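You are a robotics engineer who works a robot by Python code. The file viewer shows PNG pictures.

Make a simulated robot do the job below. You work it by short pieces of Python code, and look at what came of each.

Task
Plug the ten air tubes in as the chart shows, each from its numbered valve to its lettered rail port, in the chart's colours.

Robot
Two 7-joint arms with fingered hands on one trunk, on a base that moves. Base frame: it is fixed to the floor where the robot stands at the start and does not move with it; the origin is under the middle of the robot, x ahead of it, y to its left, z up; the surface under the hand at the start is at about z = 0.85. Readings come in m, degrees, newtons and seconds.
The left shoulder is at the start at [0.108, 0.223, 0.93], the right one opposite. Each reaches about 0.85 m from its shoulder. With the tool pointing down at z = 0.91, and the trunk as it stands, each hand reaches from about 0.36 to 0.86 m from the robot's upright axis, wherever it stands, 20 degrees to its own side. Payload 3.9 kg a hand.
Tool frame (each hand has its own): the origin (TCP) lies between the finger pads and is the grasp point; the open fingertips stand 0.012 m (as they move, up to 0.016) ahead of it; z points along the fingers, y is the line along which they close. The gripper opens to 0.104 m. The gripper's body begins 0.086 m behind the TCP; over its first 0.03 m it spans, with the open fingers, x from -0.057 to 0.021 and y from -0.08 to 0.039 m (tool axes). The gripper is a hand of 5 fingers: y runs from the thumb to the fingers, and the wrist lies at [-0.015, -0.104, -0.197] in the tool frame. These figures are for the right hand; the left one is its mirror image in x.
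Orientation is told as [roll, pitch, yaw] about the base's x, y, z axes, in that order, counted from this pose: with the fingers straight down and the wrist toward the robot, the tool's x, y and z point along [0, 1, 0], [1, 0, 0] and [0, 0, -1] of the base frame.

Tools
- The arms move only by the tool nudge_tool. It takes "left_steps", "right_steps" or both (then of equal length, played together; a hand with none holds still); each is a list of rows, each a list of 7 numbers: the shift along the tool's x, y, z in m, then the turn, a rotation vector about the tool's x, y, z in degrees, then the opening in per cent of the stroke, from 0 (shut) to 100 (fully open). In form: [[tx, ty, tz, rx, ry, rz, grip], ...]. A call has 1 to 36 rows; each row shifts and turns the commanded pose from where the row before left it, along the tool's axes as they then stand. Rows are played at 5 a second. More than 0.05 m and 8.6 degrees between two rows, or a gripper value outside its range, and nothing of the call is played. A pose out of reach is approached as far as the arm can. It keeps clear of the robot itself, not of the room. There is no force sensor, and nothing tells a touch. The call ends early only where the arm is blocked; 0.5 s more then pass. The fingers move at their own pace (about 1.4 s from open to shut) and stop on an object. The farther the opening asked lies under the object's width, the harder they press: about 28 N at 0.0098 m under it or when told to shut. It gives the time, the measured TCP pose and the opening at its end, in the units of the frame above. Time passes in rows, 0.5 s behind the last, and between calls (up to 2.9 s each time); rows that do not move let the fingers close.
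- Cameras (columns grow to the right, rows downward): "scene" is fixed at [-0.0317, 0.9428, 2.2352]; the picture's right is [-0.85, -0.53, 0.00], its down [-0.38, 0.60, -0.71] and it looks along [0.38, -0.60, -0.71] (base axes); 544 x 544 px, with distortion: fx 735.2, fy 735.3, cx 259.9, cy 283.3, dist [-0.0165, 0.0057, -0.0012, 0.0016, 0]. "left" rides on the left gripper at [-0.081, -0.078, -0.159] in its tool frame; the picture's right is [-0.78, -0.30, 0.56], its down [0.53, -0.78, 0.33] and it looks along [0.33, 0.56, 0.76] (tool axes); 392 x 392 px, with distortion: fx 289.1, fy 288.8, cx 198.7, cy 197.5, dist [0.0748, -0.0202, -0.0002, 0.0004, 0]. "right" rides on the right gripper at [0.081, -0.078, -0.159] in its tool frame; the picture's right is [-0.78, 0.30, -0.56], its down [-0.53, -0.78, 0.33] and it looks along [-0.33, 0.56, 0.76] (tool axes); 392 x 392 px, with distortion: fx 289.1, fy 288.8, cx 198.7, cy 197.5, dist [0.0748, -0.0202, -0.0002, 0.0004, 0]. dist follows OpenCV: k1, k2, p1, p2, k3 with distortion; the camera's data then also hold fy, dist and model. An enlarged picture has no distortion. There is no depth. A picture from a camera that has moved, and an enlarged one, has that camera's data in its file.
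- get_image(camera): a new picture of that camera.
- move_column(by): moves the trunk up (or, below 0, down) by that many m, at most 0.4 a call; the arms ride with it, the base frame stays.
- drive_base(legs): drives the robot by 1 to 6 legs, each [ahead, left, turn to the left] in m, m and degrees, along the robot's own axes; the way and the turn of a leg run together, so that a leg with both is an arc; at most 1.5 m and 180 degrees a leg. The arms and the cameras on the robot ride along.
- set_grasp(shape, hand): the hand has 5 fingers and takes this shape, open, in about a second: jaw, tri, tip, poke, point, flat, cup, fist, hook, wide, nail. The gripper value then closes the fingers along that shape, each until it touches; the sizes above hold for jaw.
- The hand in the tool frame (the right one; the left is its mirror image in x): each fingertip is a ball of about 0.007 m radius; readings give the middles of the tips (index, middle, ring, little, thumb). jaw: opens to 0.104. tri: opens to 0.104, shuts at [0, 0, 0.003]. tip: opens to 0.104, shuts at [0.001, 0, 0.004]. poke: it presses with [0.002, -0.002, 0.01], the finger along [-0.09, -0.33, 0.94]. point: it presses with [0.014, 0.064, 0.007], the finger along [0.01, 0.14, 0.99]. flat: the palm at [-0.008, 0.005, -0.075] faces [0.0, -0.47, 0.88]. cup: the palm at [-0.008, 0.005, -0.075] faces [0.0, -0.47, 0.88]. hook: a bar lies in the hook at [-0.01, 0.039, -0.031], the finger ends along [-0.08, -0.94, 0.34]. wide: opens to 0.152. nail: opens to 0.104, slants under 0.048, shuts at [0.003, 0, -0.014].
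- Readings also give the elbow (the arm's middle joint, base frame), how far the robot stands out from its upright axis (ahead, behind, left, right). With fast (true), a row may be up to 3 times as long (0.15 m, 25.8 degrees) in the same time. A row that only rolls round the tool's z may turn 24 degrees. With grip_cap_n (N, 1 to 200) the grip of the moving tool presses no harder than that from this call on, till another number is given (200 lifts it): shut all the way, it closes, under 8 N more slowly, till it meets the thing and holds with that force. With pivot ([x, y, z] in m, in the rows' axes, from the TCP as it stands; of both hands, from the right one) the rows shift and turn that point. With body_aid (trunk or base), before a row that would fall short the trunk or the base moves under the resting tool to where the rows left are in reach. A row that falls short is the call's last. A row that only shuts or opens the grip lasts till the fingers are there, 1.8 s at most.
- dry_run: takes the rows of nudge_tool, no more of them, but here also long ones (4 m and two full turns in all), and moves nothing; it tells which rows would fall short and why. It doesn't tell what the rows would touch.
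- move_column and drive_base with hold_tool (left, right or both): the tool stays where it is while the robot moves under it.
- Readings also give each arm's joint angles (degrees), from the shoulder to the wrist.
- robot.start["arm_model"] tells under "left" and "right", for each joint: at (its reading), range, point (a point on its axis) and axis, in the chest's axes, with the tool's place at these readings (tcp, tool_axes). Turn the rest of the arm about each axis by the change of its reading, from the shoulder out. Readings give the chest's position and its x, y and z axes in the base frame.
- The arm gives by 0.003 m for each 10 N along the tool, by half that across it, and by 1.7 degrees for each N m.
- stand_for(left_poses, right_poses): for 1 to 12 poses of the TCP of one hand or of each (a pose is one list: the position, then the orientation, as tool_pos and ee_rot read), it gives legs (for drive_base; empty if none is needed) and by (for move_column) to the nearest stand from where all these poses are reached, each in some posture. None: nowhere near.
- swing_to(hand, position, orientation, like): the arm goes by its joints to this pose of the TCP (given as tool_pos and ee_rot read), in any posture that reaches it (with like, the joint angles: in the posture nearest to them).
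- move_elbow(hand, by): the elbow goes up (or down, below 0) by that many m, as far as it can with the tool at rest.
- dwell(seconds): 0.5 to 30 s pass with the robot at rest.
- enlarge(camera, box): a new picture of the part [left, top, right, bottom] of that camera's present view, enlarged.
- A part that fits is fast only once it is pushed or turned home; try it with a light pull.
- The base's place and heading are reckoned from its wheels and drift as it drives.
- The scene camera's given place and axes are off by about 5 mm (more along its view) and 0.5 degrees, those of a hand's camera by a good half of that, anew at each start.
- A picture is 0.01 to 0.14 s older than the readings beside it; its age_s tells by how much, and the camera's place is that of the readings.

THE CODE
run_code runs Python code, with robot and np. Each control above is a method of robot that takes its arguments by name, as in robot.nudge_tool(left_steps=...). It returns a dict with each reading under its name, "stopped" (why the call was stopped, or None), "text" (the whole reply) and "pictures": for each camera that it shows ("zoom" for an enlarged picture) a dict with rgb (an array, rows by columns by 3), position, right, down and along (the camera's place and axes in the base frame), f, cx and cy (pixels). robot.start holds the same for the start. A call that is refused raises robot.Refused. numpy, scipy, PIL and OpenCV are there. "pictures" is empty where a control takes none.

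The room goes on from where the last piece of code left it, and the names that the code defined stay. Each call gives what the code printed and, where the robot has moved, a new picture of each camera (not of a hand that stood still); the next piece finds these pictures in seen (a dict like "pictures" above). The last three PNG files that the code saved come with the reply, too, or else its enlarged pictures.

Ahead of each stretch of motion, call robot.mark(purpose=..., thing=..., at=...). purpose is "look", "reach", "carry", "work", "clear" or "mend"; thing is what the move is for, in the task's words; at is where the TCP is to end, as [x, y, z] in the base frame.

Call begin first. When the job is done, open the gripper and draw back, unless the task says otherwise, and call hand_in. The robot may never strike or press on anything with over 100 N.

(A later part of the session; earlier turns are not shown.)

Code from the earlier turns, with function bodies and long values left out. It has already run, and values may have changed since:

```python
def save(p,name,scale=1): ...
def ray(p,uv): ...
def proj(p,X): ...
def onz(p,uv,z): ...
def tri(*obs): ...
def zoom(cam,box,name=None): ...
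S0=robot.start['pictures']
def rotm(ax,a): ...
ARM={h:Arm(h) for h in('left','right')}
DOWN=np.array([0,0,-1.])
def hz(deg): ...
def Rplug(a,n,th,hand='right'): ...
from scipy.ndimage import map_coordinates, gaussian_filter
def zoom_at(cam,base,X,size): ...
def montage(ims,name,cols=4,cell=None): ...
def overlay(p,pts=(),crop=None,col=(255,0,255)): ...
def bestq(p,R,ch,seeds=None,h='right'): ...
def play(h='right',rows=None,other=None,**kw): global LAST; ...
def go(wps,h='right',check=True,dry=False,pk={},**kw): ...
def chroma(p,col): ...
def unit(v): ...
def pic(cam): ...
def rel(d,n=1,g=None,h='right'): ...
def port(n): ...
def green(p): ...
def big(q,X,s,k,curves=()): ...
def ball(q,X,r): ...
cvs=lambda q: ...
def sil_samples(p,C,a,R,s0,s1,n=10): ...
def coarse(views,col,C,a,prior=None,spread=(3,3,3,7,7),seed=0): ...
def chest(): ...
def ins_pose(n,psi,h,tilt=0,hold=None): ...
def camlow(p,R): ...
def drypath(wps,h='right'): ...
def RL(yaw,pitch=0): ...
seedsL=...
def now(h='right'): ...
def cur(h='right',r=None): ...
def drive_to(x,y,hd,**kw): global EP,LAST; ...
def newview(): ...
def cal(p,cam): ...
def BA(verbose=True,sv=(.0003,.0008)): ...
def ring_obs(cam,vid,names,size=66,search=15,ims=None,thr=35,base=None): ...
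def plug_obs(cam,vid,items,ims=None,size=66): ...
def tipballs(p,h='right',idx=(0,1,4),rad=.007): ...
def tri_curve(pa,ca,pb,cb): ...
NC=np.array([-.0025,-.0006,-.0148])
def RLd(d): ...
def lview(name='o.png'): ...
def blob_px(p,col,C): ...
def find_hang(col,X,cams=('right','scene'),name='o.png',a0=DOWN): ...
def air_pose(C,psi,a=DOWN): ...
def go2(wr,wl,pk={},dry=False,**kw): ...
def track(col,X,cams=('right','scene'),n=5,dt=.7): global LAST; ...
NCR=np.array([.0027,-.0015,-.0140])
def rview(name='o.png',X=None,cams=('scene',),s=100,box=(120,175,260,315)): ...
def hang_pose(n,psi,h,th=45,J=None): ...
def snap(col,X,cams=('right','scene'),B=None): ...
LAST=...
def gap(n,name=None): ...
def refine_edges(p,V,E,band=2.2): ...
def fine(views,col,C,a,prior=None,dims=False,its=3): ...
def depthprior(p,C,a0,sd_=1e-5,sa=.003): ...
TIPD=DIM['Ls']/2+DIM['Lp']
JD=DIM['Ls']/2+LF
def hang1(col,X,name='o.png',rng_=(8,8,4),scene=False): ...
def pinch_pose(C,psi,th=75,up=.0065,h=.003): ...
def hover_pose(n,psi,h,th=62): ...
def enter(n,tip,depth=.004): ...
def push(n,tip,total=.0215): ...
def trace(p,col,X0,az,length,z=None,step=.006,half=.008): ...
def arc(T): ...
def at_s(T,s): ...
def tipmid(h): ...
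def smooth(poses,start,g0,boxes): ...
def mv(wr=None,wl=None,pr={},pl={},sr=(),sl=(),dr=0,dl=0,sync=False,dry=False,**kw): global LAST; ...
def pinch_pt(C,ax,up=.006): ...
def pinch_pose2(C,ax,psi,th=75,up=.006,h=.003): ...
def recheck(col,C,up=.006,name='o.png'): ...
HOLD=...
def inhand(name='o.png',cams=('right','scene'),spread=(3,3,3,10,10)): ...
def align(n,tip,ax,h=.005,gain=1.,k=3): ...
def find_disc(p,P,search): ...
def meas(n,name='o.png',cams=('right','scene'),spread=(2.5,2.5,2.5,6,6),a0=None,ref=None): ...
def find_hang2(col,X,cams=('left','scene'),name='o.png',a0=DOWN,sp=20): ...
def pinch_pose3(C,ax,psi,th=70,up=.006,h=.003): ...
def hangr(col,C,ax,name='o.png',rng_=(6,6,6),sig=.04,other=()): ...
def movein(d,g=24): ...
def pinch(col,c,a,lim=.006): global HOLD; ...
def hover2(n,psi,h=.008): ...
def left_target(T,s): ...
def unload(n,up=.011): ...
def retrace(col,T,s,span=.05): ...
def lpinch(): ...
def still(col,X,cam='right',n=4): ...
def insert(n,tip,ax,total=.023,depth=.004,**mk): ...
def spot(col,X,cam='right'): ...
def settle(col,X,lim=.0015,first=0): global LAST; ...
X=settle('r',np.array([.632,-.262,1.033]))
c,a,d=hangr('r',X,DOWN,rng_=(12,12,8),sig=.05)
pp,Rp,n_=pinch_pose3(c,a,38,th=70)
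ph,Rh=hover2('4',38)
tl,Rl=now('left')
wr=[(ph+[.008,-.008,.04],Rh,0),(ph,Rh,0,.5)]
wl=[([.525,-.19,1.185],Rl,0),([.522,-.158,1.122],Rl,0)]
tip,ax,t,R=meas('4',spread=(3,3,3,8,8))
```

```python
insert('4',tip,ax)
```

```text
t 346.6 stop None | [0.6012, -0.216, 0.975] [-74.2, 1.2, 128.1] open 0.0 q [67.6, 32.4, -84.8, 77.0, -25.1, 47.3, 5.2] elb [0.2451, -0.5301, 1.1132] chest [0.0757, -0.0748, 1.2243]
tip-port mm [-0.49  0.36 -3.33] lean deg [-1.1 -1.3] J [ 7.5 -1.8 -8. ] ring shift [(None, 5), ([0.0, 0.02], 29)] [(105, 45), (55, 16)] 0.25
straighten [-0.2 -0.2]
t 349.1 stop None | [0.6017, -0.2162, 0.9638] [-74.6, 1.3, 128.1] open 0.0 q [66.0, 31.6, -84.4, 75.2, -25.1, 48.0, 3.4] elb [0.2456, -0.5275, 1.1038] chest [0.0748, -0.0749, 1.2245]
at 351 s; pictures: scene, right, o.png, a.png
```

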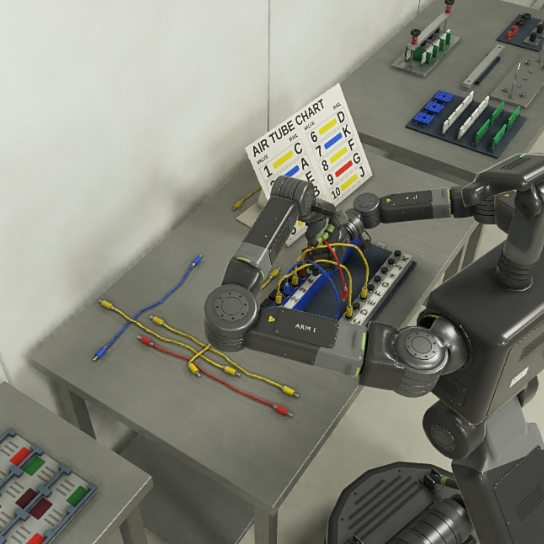

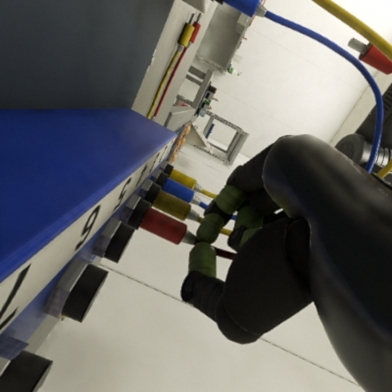

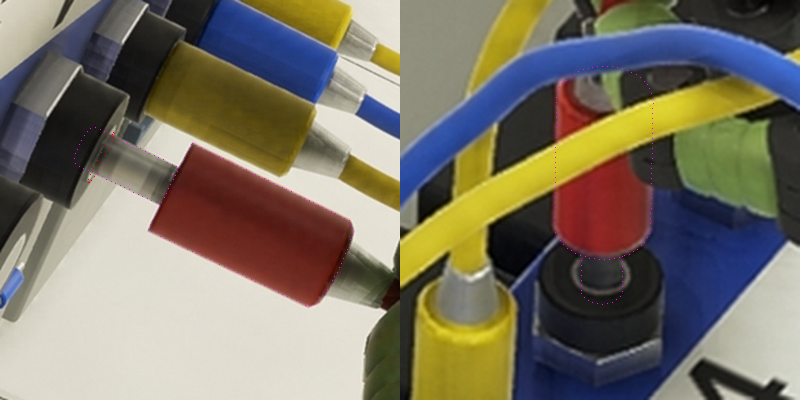

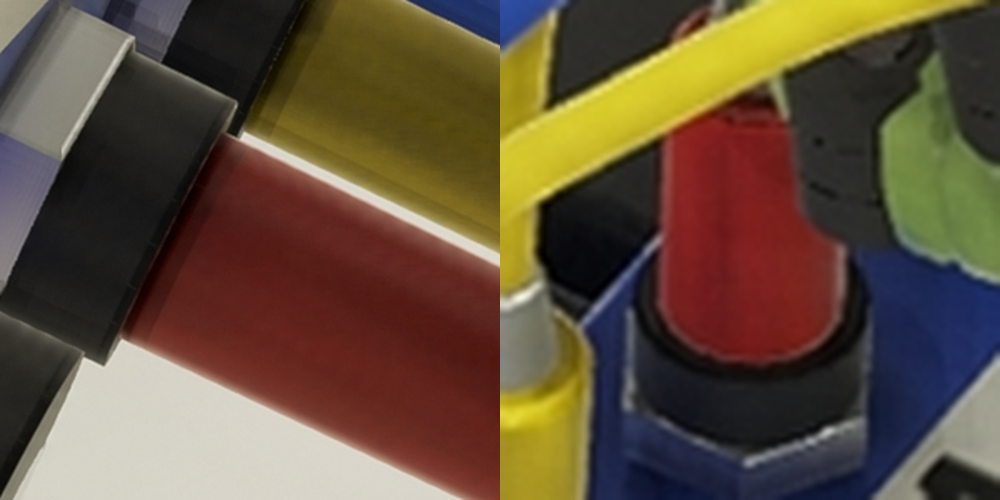

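```python
unload('4',.010)
ps=cal(pic('scene'),'scene');pl_=cal(pic('left'),'left');tl,Rl=now('left')
XB,e=tri((ps,(344,294)),(pl_,(377,241)));print(XB,e,XB-tl)
CB,axB=find_hang2('r',XB,a0=[-.35,0,-.93],sp=12)
sd_=[LAST['right_joint angles']]
for psi in (-5,0,5,10,20):
    for th in (62,70):
        Rh=Rplug(DOWN,hz(psi),th);ph=port('B')+[0,0,.04]-Rh@NCR;b=bestq(ph,Rh,chest(),sd_,'right');print(psi,th,None if b is None else (round(b[0],1),b[1].round(0)))
for psi in (10,20,30):
    pp,Rp,n_=pinch_pose3(CB,axB,psi,th=66);b=bestq(pp-n_*.045,Rp,chest(),sd_,'right');print('catch',psi,None if b is None else (round(b[0],1),b[1].round(0)))
```

```text
t 353.7 stop None | [0.6023, -0.2166, 0.9664] [-74.2, 1.0, 128.1] open 0.0 q [66.4, 32.1, -84.5, 76.2, -25.3, 47.6, 4.3] elb [0.2455, -0.5285, 1.1039] chest [0.0765, -0.0735, 1.2236]
[ 0.4367 -0.1407  1.0153] [0.0042, 0.0042] [-0.0853  0.0165 -0.1058]
plug [ 0.4355 -0.1297  1.0241] [-0.3595 -0.0685 -0.9306] [(31, 0), (35, 14)] 1.31
-5 62 (np.float64(14.0), array([  74.,   30., -115.,  130.,  -17.,  -52.,   20.]))
-5 70 (np.float64(15.0), array([  61.,   33., -107.,  129.,  -27.,  -50.,    9.]))
0 62 (np.float64(14.8), array([  77.,   32., -117.,  129.,  -18.,  -44.,   21.]))
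0 70 (np.float64(15.7), array([  63.,   35., -108.,  128.,  -27.,  -43.,   11.]))
5 62 (np.float64(16.1), array([  80.,   33., -119.,  128.,  -21.,  -37.,   23.]))
5 70 (np.float64(16.8), array([  65.,   37., -109.,  127.,  -28.,  -35.,   12.]))
10 62 (np.float64(17.7), array([  82.,   34., -120.,  126.,  -24.,  -29.,   25.]))
10 70 (np.float64(18.3), array([  67.,   39., -109.,  126.,  -30.,  -27.,   14.]))
20 62 (np.float64(21.9), array([  83.,   37., -119.,  122.,  -31.,  -13.,   30.]))
20 70 (np.float64(22.4), array([  68.,   41., -107.,  122.,  -33.,  -11.,   16.]))
catch 10 (np.float64(6.5), array([ 132.,   21., -134.,  138.,   -8.,  -19.,   65.]))
catch 20 (np.float64(11.5), array([ 123.,   31., -130.,  133.,  -25.,   -3.,   69.]))
catch 30 (np.float64(18.4), array([ 108.,   40., -116.,  126.,  -32.,   17.,   65.]))
at 354 s; pictures: scene, a.png, o.png
```

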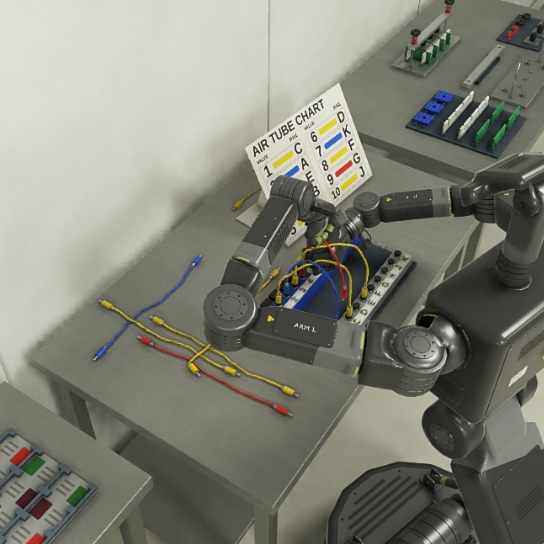

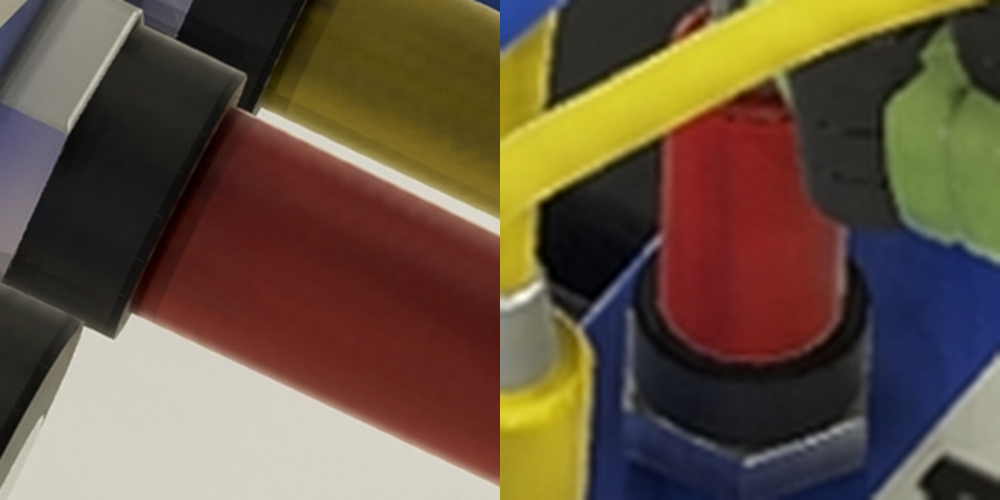

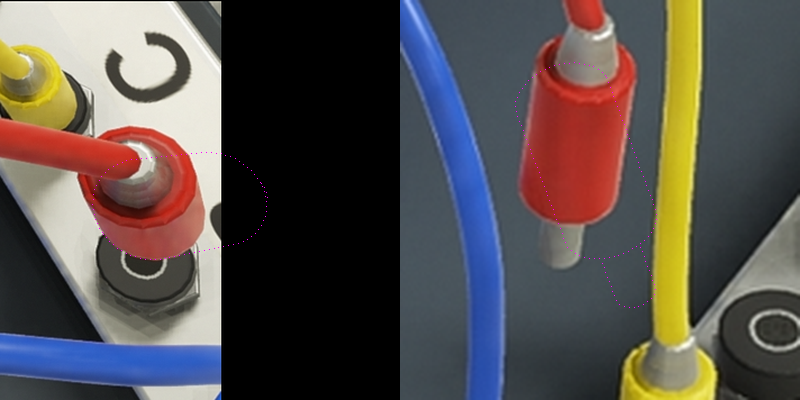

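```python
CB,axB=find_hang2('r',XB,a0=[.05,.05,-1],sp=15)
montage([zoom_at('right',cal(pic('right'),'right'),CB+[0,0,.01],110)['rgb']],'a.png',1,700)
```

```text
plug [ 0.4388 -0.1326  1.0257] [ 0.0348  0.0247 -0.9991] [(142, 0), (97, 17)] 1.01
at 354 s; pictures: o.png, a.png
```

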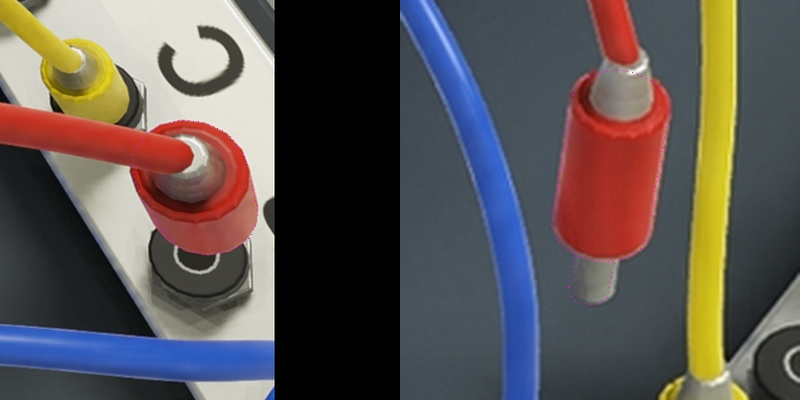

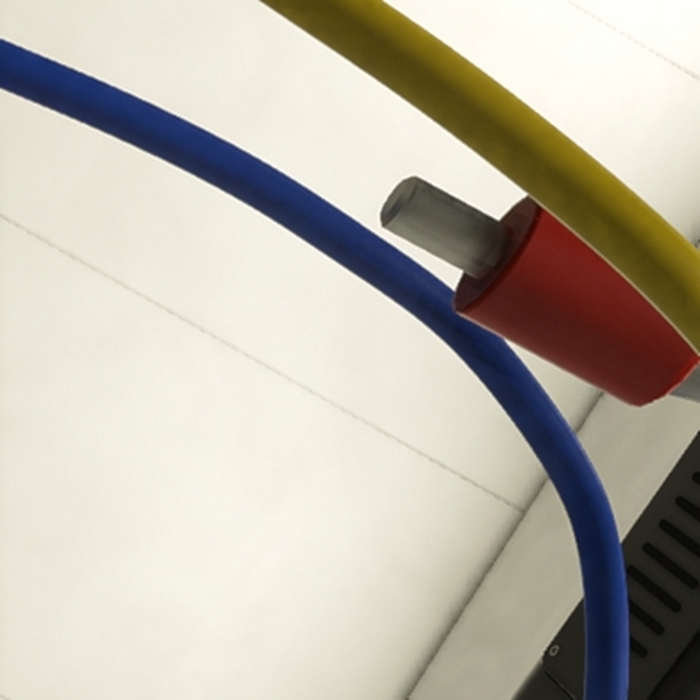

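```python
t,R=now();pp,Rp,n_=pinch_pose3(CB,DOWN,22,th=64);w=pp-n_*.04;print(w)
wr=[(t-R[:,2]*.04,R,22,.5),([.53,-.33,1.02],Rplug(DOWN,hz(38),68),24),([.44,-.36,1.06],Rplug(DOWN,hz(36),62),24),([.392,-.26,1.07],Rplug(DOWN,hz(30),62),24),(w,Rp,24,.6)]
r=mv(wr,pr=dict(vmax=.04),dry=True)
```

```text
[ 0.4114 -0.1421  1.0515]
NOT PLAYED 17 every row is in reach
right fingertips at the last pose, as now bent (base frame): [[0.398, -0.143, 1.053], [0.369, -0.162, 1.084], [0.37, -0.164, 1.102], [0.371, -0.165, 1.115], [0.403, -0.157, 1.055]]
at 354 s; pictures: scene
```

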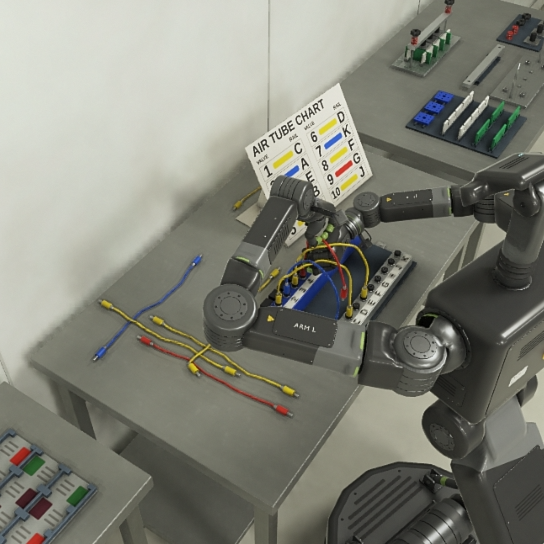

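```python
robot.mark(purpose='clear',thing='red tube at valve 4',at=[float(x) for x in t-R[:,2]*.04])
play('right',rel([0,0,0],1,20))
robot.mark(purpose='reach',thing='red tube, rail end',at=[float(x) for x in pp])
mv(wr,pr=dict(vmax=.04))
c,a,d=hangr('r',CB,axB,rng_=(8,8,8),sig=.08,other=('scene',))
def hosedir(col,c,a,cams=('right','scene'),L=(.005,.013),name='a.png'):
    """direction of the hose (toward the plug) just above the ferrule, from two views"""
    J=c-a*JD;Ns=[];ims=[]
    for k in cams:
        p=cal(zoom_at(k,cal(pic(k),k),J,90 if k=='scene' else 100),k);m=gaussian_filter(chroma(p,col)*~green(p),.7);v=unit(J-p['position']);e1=unit(-a+v*(a@v));e2=np.cross(v,e1)
        an=np.radians(np.arange(-60,60.1,1));S=np.linspace(*L,8);sc=[]
        for x in an:
            U=proj(p,J+np.outer(S,np.cos(x)*e1+np.sin(x)*e2));sc.append(np.clip(map_coordinates(m,[U[:,1],U[:,0]],order=1),0,.25).mean())
        sc=np.array(sc);wt=np.clip(sc-.6*sc.max(),0,None);x=wt@an/wt.sum();e=np.cos(x)*e1+np.sin(x)*e2;Ns.append(np.cross(v,e));ims.append(overlay(p,[proj(p,J+np.outer(np.linspace(0,.02,30),e))],(proj(p,J),120 if k=='right' else 50)))
    h=unit(np.cross(*Ns));h*=np.sign(h@a);montage(ims,name,2,450);print('hose dir',h.round(2),'kink',round(np.degrees(np.arccos(h@a))));return h
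hd=hosedir('r',c,a)
```

```text
t 355.5 stop None | [0.6007, -0.2173, 0.9646] [-74.1, 1.1, 128.2] open 0.0208 q [66.4, 32.1, -84.5, 76.0, -25.3, 47.7, 4.3] elb [0.2455, -0.5285, 1.1039] chest [0.0761, -0.0732, 1.2237]
17 rows
t 359.6 stop None | [0.4124, -0.1439, 1.052] [-64.0, 0.2, 111.7] open 0.024 q [119.9, 30.7, -139.8, 139.3, -50.2, -26.6, 68.8] elb [0.244, -0.5268, 1.3511] chest [0.0754, -0.0746, 1.2236]
plug [ 0.4371 -0.1287  1.0275] [ 0.014  0.011 -1.   ] | in tool [-16.3   4.   21.8] theta 63.0 ay 0.01 corr [33.1 19.2  2.6] [(106, 60), (97, 31)] 0.49
hose dir [ 0.21 -0.6  -0.77] kink 40
at 361 s; pictures: scene, right, o.png, a.png
```

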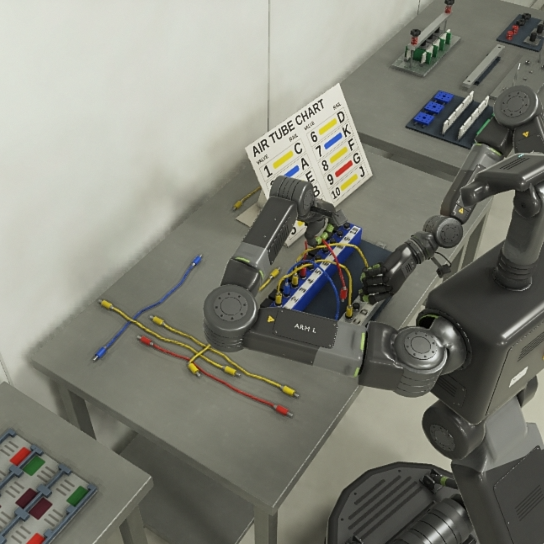

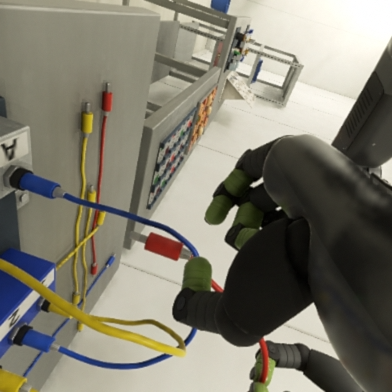

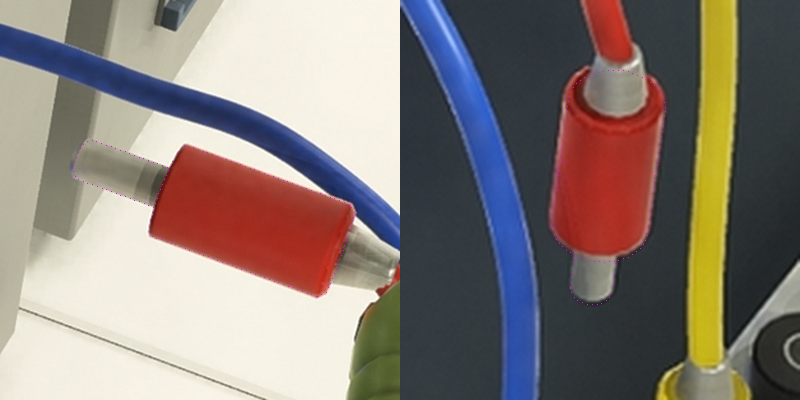

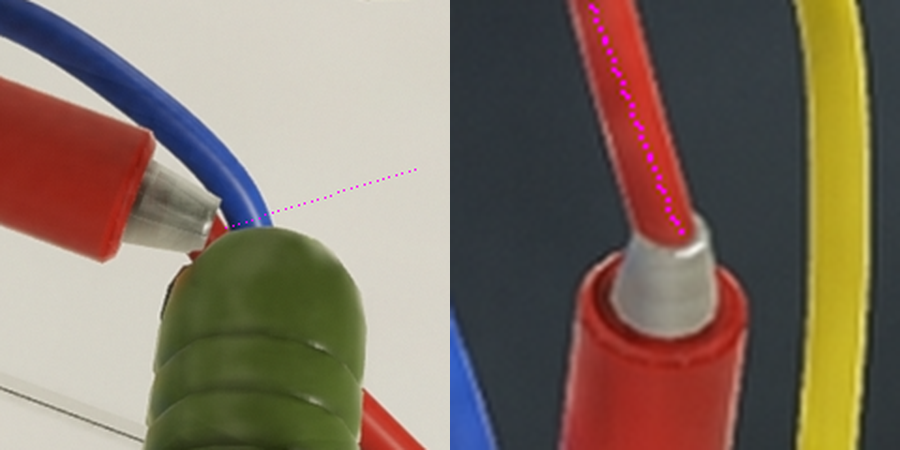

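```python
HD=[None]
def pinch_pt(C,ax,up=.006): return C-ax*JD-(ax if HD[0] is None else HD[0])*up
HD[0]=unit([-.48,.1,-.87])
pp,Rp,n_=pinch_pose3(c,a,22,th=64)
go([(pp-n_*.018,Rp,24,.6),(pp,Rp,24,.4)],pk=dict(vmax=.03))
c,a,d=hangr('r',c,a,rng_=(4,4,4));hd=hosedir('r',c,a);rview('b.png')
```

```text
t 362.1 stop None | [0.4472, -0.1222, 1.0531] [-64.9, -0.2, 112.2] open 0.024 q [112.9, 29.8, -131.2, 132.3, -45.3, -21.3, 64.1] elb [0.2589, -0.526, 1.3213] chest [0.0757, -0.0741, 1.2254]
plug [ 0.4366 -0.1301  1.0272] [-0.009 -0.026 -1.   ] | in tool [  3.2  -3.6 -10.2] theta 66.0 ay -0.03 corr [ 1.3 -1.8 -0.8] [(106, 61)] 0.32
hose dir [-0.61  0.23 -0.76] kink 40
at 362 s; pictures: scene, right, o.png, a.png, b.png
```

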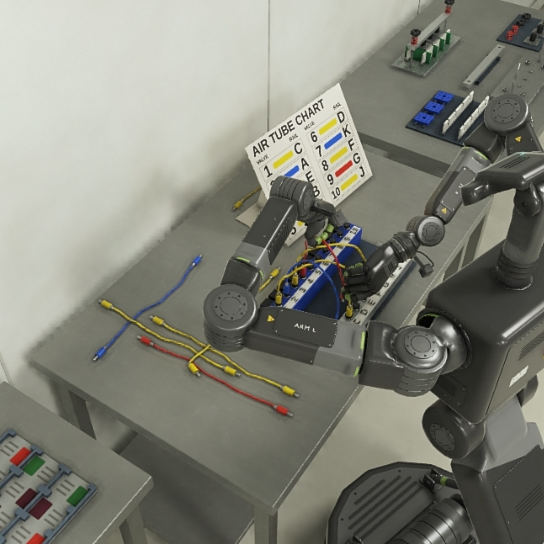

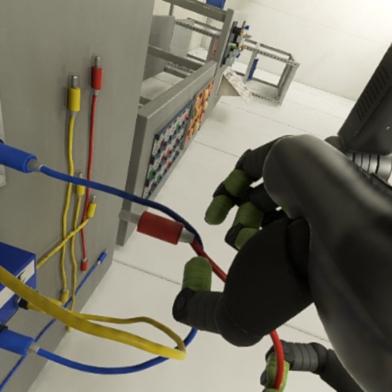

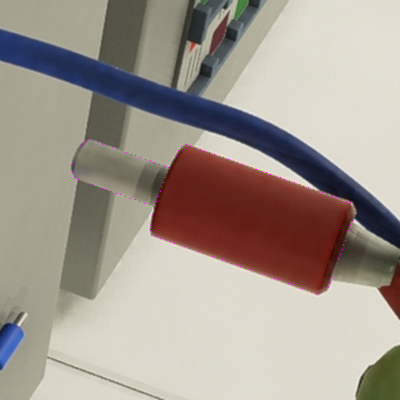

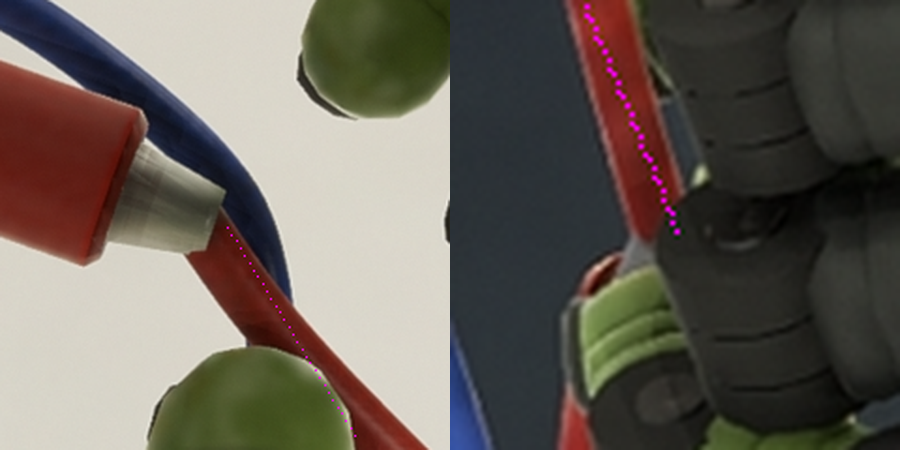

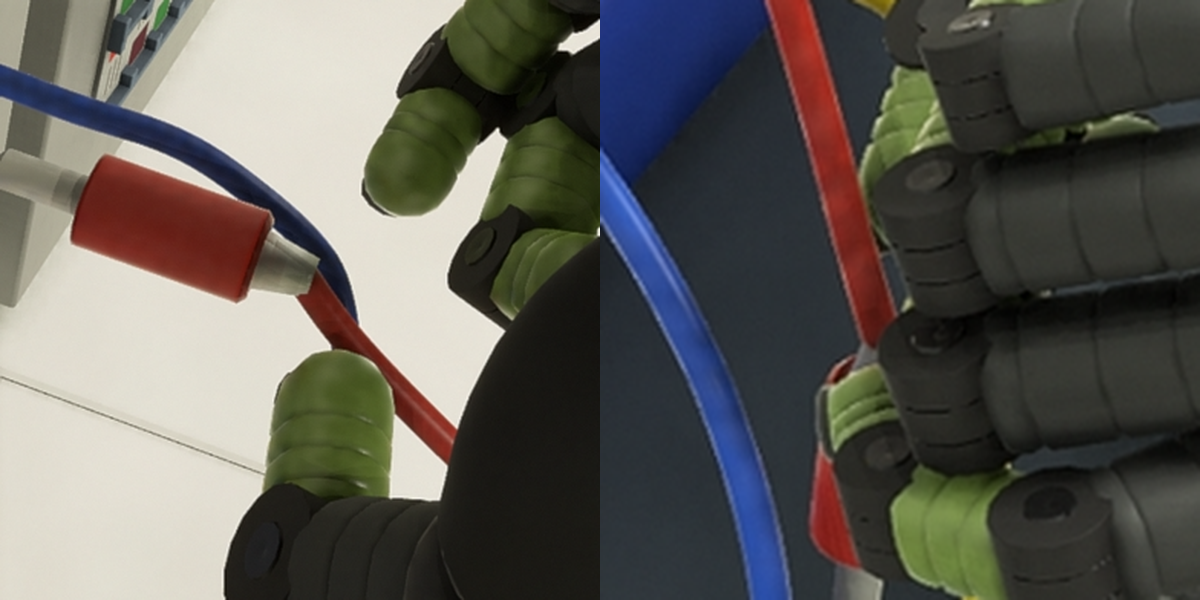

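```python
HD[0]=unit([-.58,.22,-.78])*1.1
pinch('r',c,a);HD[0]=None
```

```text
plug [ 0.4366 -0.1301  1.0271] [-0.011 -0.028 -1.   ] | in tool [ 3.  -4.8 -9.5] theta 66.1 ay -0.03 corr [ 2.3 -2.6 -0.9] [(106, 61)] 0.31
t 364.1 stop None | [0.4507, -0.1267, 1.053] [-65.0, -0.4, 112.1] open 0.0001 q [112.3, 30.5, -130.8, 131.8, -46.1, -20.3, 64.3] elb [0.2585, -0.5306, 1.3241] chest [0.0756, -0.0742, 1.2254]
[0.0041, 0.0038, -0.0129] [0.0019, -0.01, -0.016]
lean [-1.4 -3.7] a_tool [ 0.923 -0.056  0.38 ] theta 67.6 J [  9.1  -1.7 -11.9] [(106, 56)] 0.17
at 365 s; pictures: scene, right, o.png, a.png
```

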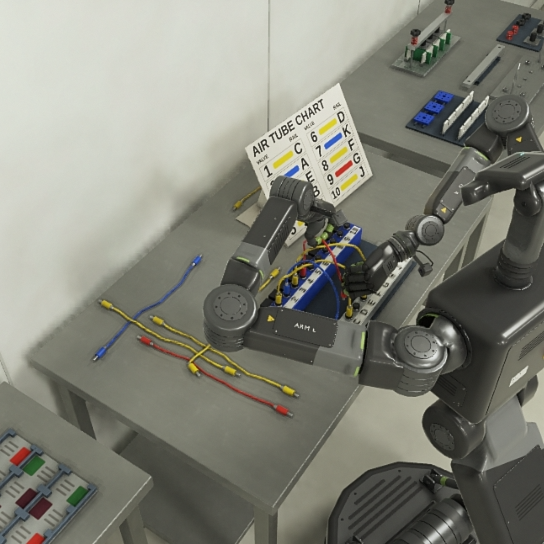

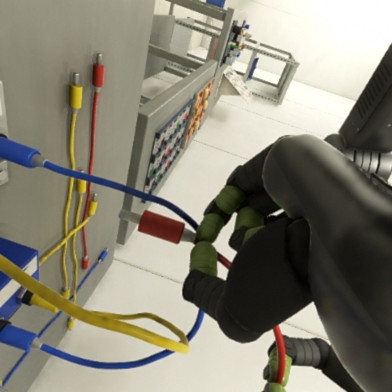

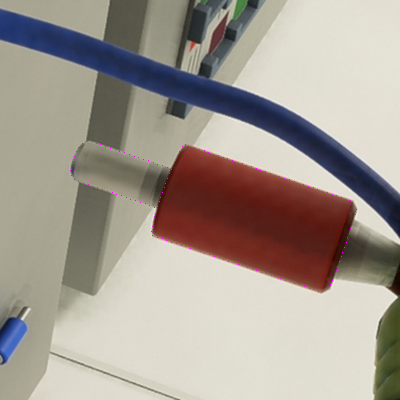

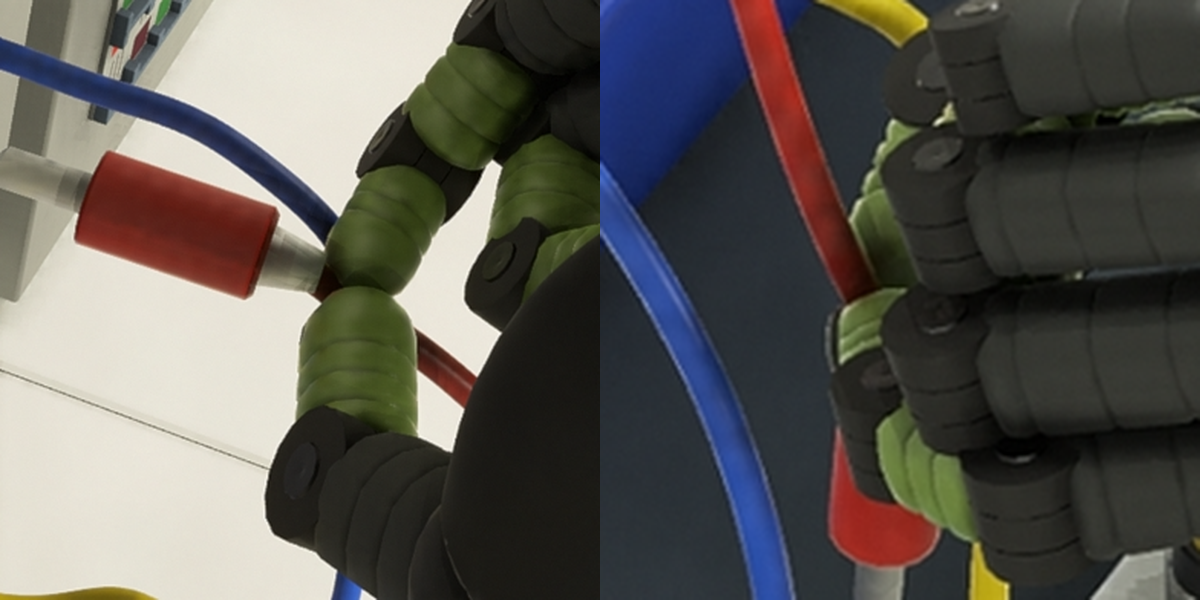

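```python
print([(j.get('at'),j.get('range')) for j in robot.start['arm_model']['left']['joints']] if 'joints' in robot.start['arm_model']['left'] else robot.start['arm_model']['left'].keys())
pl_=cal(pic('left'),'left')
S1=cal(pic('scene'),'scene')
p=cal(zoom_at('scene',S1,[.72,-.05,.85],200),'scene');save(p,'o.png',2)
```

```text
dict_keys(['at', 'range', 'point', 'axis', 'slides', 'tcp', 'tool_axes'])
at 365 s; pictures: o.png
```

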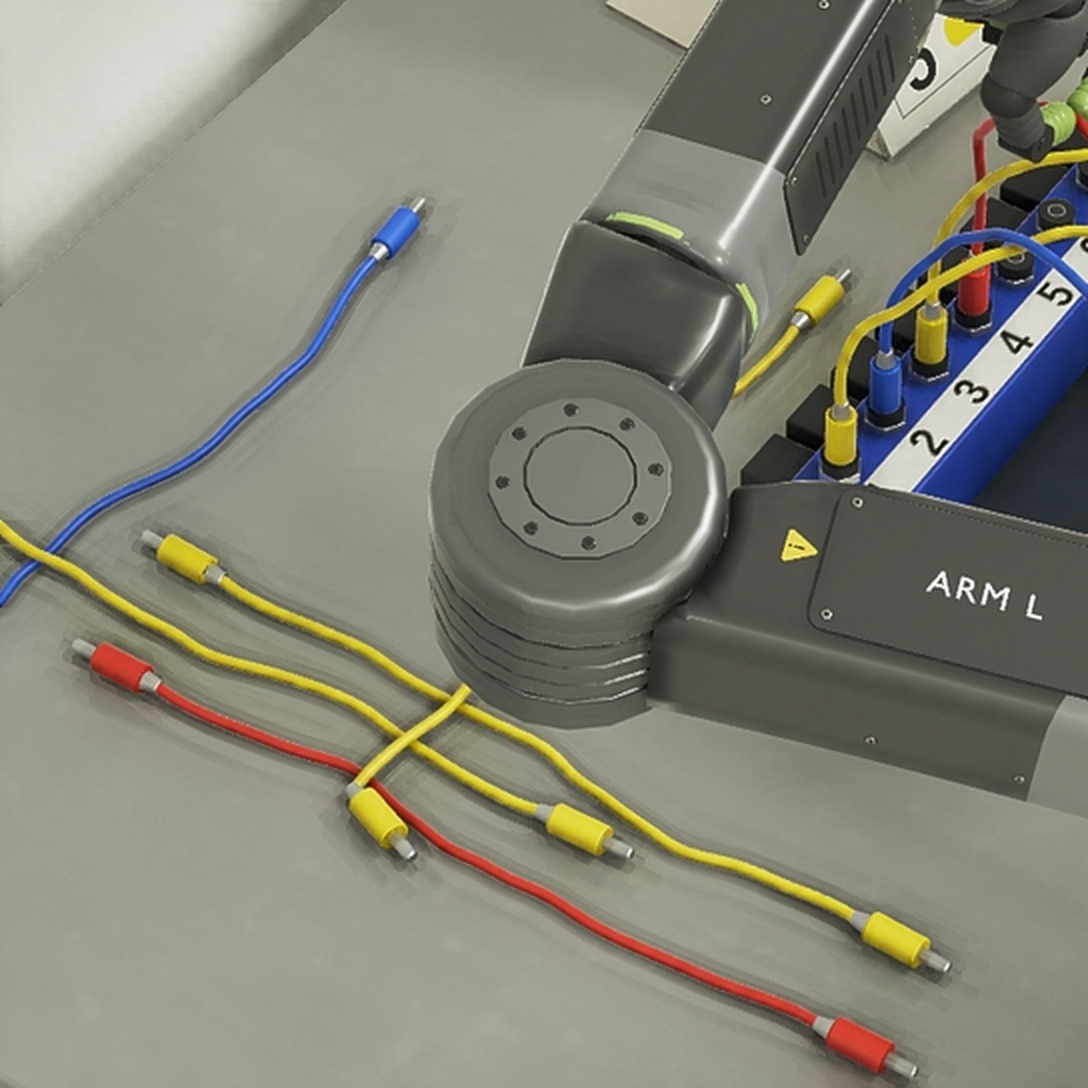

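```python
print(ARM['left'].rng.T)
p0=cal(S0['scene'],'scene')
T5=trace(p0,'y',(.692,-.225),90,.34,half=.007);print(T5[::3].round(4))
for uv,z in (((745,457),.895),((775,437),.895),((787,412),.895),((820,382),.895)):print(onz(p,np.array(uv)/2,z))
def RLt(yaw,tilt):
    R=RL(yaw);return R@rotm([0,1,0],np.radians(-tilt))   # tilt>0: wrist moves toward +x_tool
print(RLt(0,20)[:,2])
sL=[LAST['left_joint angles'],[68,31,-76,38,114,-67,-82],[65,81,-93,97,123,-47,-79]]+list(seedsL)
for nm,X,opts in (('A',(.712,-.105,.857),[(y,t) for y in (0,-15,-30,-45) for t in (0,20)]),('B',(.70,0.,.857),[(y,t) for y in (-120,-135,-150,-165) for t in (0,-15,-30)])):
    for y,t in opts:
        Rg=RLt(y,t);b=bestq(np.array(X)-Rg@NC,Rg,chest(),sL,'left');print(nm,y,t,None if b is None else (round(b[0],1),b[1].round(0)))
```

```text
[[ -66.  -23. -147.    2. -164. -115. -172.]
 [ 170.  147.  147.  144.  164.  115.  172.]]
[[ 0.6929 -0.225   0.853 ]
 [ 0.694  -0.207   0.853 ]
 [ 0.6945 -0.189   0.853 ]
 [ 0.6971 -0.1711  0.853 ]
 [ 0.6995 -0.1532  0.853 ]
 [ 0.703  -0.1356  0.853 ]
 [ 0.7059 -0.1178  0.853 ]
 [ 0.7047 -0.0996  0.853 ]
 [ 0.7012 -0.0818  0.853 ]
 [ 0.6972 -0.0643  0.853 ]
 [ 0.6935 -0.0466  0.853 ]
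 [ 0.6778  0.0786  0.853 ]]
[ 0.647  -0.1098  0.895 ]
[ 0.642  -0.1278  0.895 ]
[ 0.6457 -0.1442  0.895 ]
[ 0.6429 -0.1688  0.895 ]
[ 0.     -0.342  -0.9397]
A 0 0 (np.float64(50.2), array([ 73.,  29., -97.,  78.,  39., -64.,  85.]))
A 0 20 (np.float64(60.8), array([ 62.,  38., -83.,  83.,  34., -48.,  88.]))
A -15 0 (np.float64(56.0), array([ 69.,  33., -90.,  80.,  40., -56.,  67.]))
A -15 20 (np.float64(62.4), array([ 62.,  39., -82.,  79.,  50., -38.,  62.]))
A -30 0 (np.float64(58.3), array([ 68.,  35., -87.,  78.,  47., -47.,  45.]))
A -30 20 (np.float64(61.2), array([ 61.,  38., -76.,  72.,  73., -36.,  25.]))
A -45 0 (np.float64(59.0), array([ 66.,  36., -84.,  74.,  62., -41.,  18.]))
A -45 20 (np.float64(58.6), array([ 67.,  36., -86.,  61., 105., -37., -10.]))
B -120 0 (np.float64(29.3), array([  72.,   28.,  -89.,   31.,  125.,  -81., -107.]))
B -120 -15 (np.float64(47.7), array([  63.,   40.,  -73.,   55.,  114.,  -67., -107.]))
B -120 -30 (np.float64(49.2), array([  56.,   48.,  -68.,   68.,  115.,  -53., -114.]))
B -135 0 None
B -135 -15 (np.float64(38.3), array([  71.,   34.,  -87.,   42.,  125.,  -77., -125.]))
B -135 -30 (np.float64(41.1), array([  58.,   42.,  -66.,   56.,  118.,  -69., -131.]))
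B -150 0 None
B -150 -15 (np.float64(21.0), array([  71.,   24.,  -83.,   23.,  119.,  -92., -143.]))
B -150 -30 (np.float64(24.9), array([  63.,   34.,  -68.,   39.,  117.,  -84., -147.]))
B -165 0 None
B -165 -15 None
B -165 -30 None
at 365 s; pictures: none, as the robot has not moved
```

```python
T5b=trace(p0,'y',(.695,-.005),90,.045,half=.008);print(T5b.round(4))
RgL=RLt(-142,-15);eL=np.array([.695,.005,.8575])-RgL@NC
J_=HOLD['c']-HOLD['a']*JD;a_=unit(HOLD['a']+[0,.02,0]);HOLD.update(c=J_+a_*JD,a=a_)
ph,Rh=hover2('B',3);t,R=now();tl,Rl=now('left')
wl=[(tl+[.005,.01,.035],Rl,20,.6),([.62,-.05,1.14],RLt(-115,-8),20),(eL+[0,0,.05],RgL,20)]
wr=[(ph+[-.012,.003,.055],Rplug(DOWN,hz(8),67),0),(ph,Rh,0,.5)]
mv(wr,wl,pr=dict(vmax=.02,wmax=5),dr=2,sr=(2,),dry=True)
```

```text
[]
NOT PLAYED 14 every row is in reach
left fingertips at the last pose, as now bent (base frame): [[0.69, 0.003, 0.906], [0.698, 0.006, 0.954], [0.707, -0.005, 0.965], [0.715, -0.012, 0.973], [0.703, 0.01, 0.909]]
right fingertips at the last pose, as now bent (base frame): [[0.442, -0.141, 0.964], [0.409, -0.151, 0.99], [0.408, -0.155, 1.009], [0.408, -0.157, 1.021], [0.441, -0.155, 0.966]]
at 365 s; pictures: scene
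```

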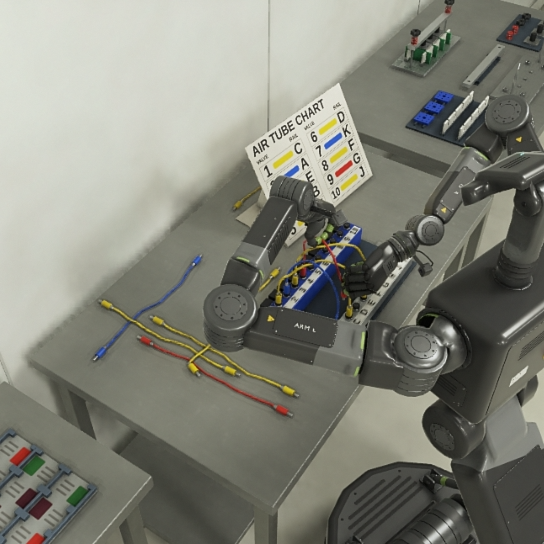

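```python
robot.mark(purpose='carry',thing='red tube plug to rail port B',at=[float(x) for x in ph])
play('left',rel([0,0,0],1,20,'left'))
mv(wr,wl,pr=dict(vmax=.02,wmax=5),dr=2,sr=(2,))
tip,ax,t,R=meas('B',spread=(3,3,3,10,10))
```

```text
t 365.9 stop None | [0.5214, -0.1568, 1.1206] [-0.1, -0.1, -90.0] open 0.022 q [98.4, 41.8, -82.7, 106.8, 103.3, -63.3, -6.5] elb [0.4877, 0.2395, 1.2614] chest [0.0756, -0.0742, 1.2254]
14 rows
t 369.2 stop None | [0.4543, -0.1437, 0.9606] [-67.8, -1.9, 93.1] open 0.0001 q [88.1, 28.4, -129.5, 130.9, -33.8, -47.9, 38.2] elb [0.2802, -0.5254, 1.1992] chest [0.0766, -0.0732, 1.2246]
t 369.2 stop None | [0.6995, -0.0009, 0.8946] [15.0, -0.2, -142.2] open 0.0219 q [72.0, 36.5, -76.7, 47.4, 117.1, -86.6, -123.4] elb [0.4853, 0.2145, 1.1404] chest [0.0766, -0.0732, 1.2246]
tip-port mm [-6.56  2.46  9.11] lean deg [ 2.4 11.4] J [ 11.6  -7.4 -20.4] ring shift [(None, 24), ([-0.03, 0.01], 66)] [(106, 55), (1, 14)] 0.85
at 369 s; pictures: scene, right, left, o.png
```

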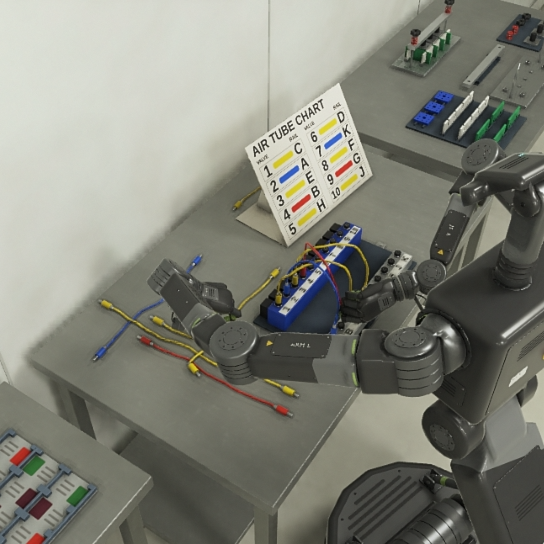

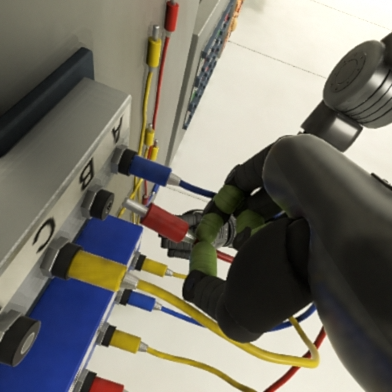

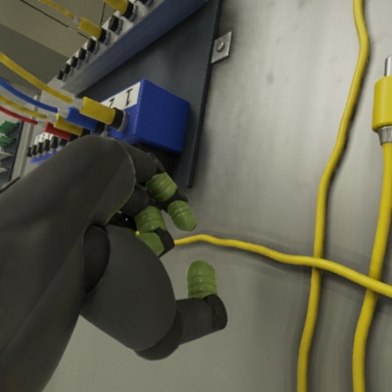

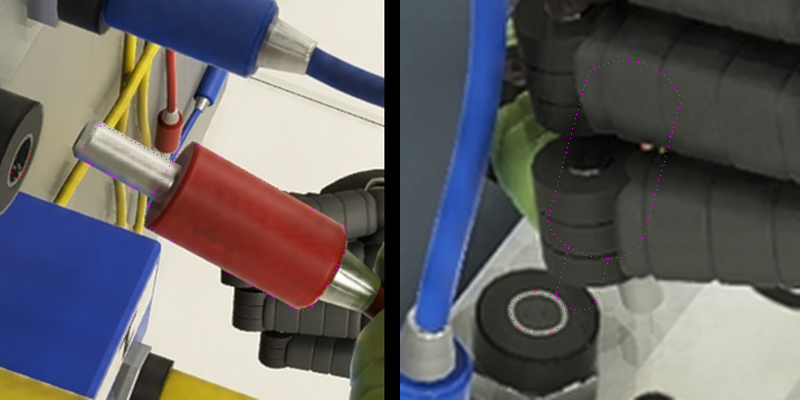

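```python
a_=unit([.99,0,.1]);HOLD.update(c=np.array([.009,-.002,-.0115])+a_*JD,a=a_)
tip,ax,t,R=meas('B',spread=(3,3,3,12,12));print(HOLD['a']);rview('a.png',X=tip)
```

```text
tip-port mm [-10.67   0.33   8.47] lean deg [-6.5  6.6] J [ 10.5  -5.7 -17. ] ring shift [(None, 23), ([-0.11, -0.06], 64)] [(104, 62), (1, 21)] 0.59
[0.9573 0.0873 0.2754]
at 369 s; pictures: o.png, a.png
```

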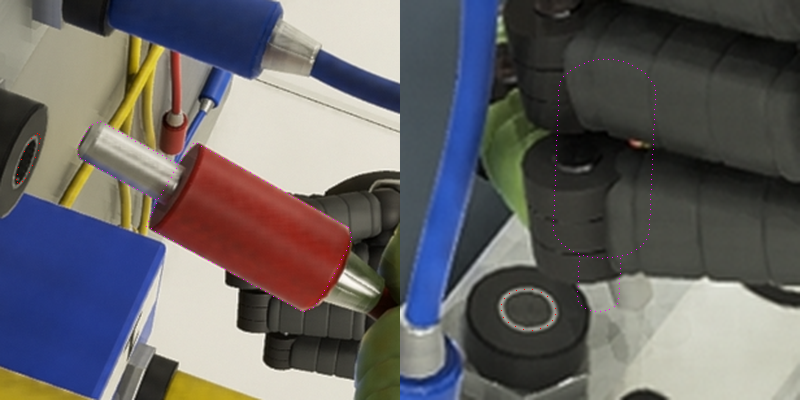

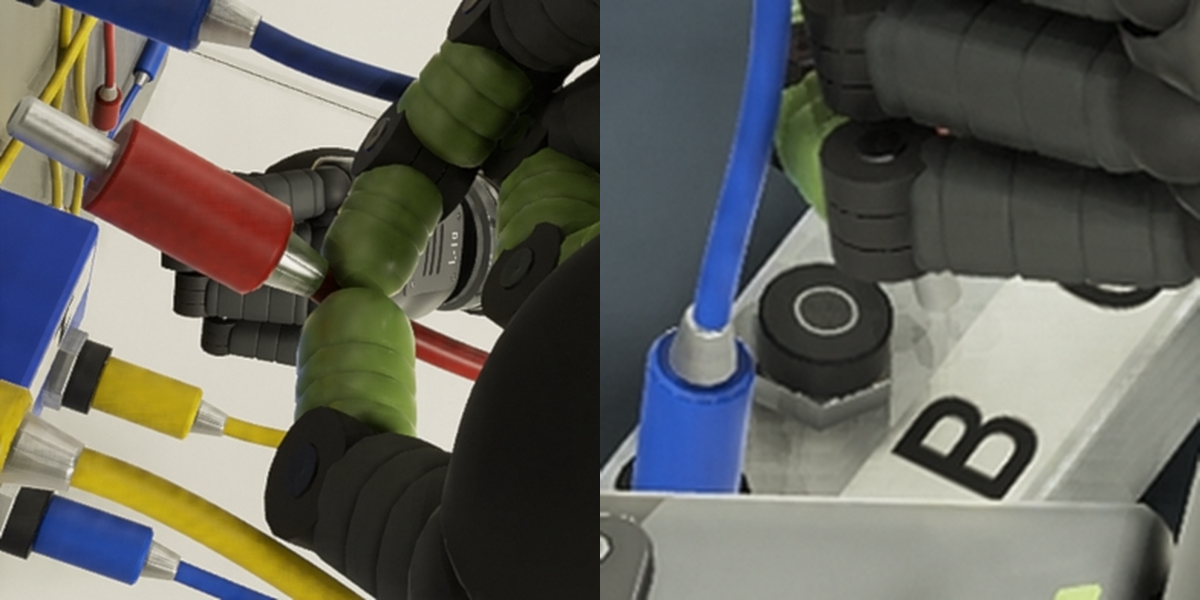

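```python
def meas2(n,name='o.png',cams=('right','scene'),starts=None,J0=(.009,-.0018,-.010),sJ=.0025):
    t,R=now();P=port(n);B={k:cal(pic(k),k) for k in cams};Jw=t+R@np.array(J0);a0=R@HOLD['a'];X=Jw+a0*(JD+.014)
    V=[cal(zoom_at(k,B[k],X,90 if k=='scene' else 130),k) for k in cams];sh=[]
    for k,p in zip(cams,V):
        px=p['f']/((P-p['position'])@p['along'])/1e3;uv,scv=find_disc(p,P,(1.5 if k=='scene' else 3.5)*px);d=uv-proj(p,P);ok=scv>20
        if ok:p['cx']+=d[0];p['cy']+=d[1]
        sh.append(((d/px).round(2).tolist() if ok else None,round(scv)))
    v=unit(Jw-B['right']['position']);pri=lambda c,a:(c-a*JD-Jw)/sJ;out=[]
    for s in starts or (-.3,0,.3):
        a=unit(a0+v*s);c,a=coarse(V[:1],HOLD['col'],Jw+a*JD,a,lambda c,a:pri(c,a)*.7,(6,6,6,10,10));c,a,inf=fine(V[:1],HOLD['col'],c,a,prior=pri,its=4)
        print(s,'tip',((c+a*TIPD-P)*1e3).round(1),'lean',np.degrees(a[:2]).round(1),'J',(R.T@(c-a*JD-t)*1e3).round(1),inf['n'],inf['med']);out.append((inf['med'],c,a))
    _,c,a=min(out,key=lambda o:o[0]);c,ax,inf=fine(V,HOLD['col'],c,a,prior=lambda c,a:pri(c,a)*.5);HOLD.update(c=R.T@(c-t),a=R.T@ax);tip=c+ax*TIPD
    print('tip-port mm',((tip-P)*1e3).round(2),'lean deg',np.degrees(ax[:2]).round(1),'J',(R.T@(c-ax*JD-t)*1e3).round(1),'a',HOLD['a'].round(2),sh,inf['n'],inf['med']);montage(inf['ims'],name);return tip,ax,t,R
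tip,ax,t,R=meas2('B')
```

```text
-0.3 tip [-14.8  -1.7  10.6] lean [-13.3   2.6] J [  8.6  -4.3 -16. ] [(94, 59)] 0.43
0 tip [-12.    0.2   8.9] lean [-7.6  5.9] J [ 10.4  -5.1 -17.5] [(102, 65)] 0.44
0.3 tip [-12.    0.2   8.9] lean [-7.7  5.9] J [ 10.4  -5.1 -17.4] [(102, 66)] 0.44
tip-port mm [-14.81  -1.64  10.62] lean deg [-12.5   3.1] J [  8.8  -4.6 -16.7] a [0.98 0.03 0.17] [([-0.53, 0.5], 23), ([-0.11, -0.06], 64)] [(90, 60), (0, 24)] 0.48
at 369 s; pictures: o.png
```

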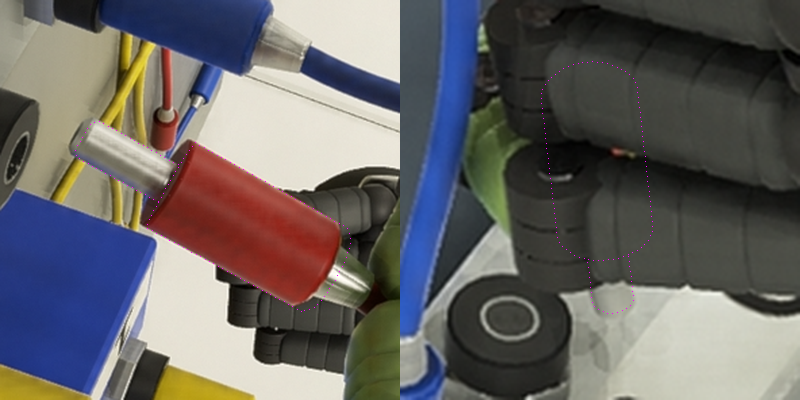

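```python
a=zoom('right',[115,185,195,265]);b=zoom('right',[170,205,236,271]);montage([a['rgb'],b['rgb']],'o.png',2,800);print(LAST['right_fingertips'])
```

```text
[[0.0041, 0.0038, -0.0129], [-0.0078, -0.0023, -0.0589], [-0.0253, -0.0052, -0.0648], [-0.0372, -0.0055, -0.0696], [0.0012, -0.0102, -0.0138]]
at 369 s; pictures: o.png
```

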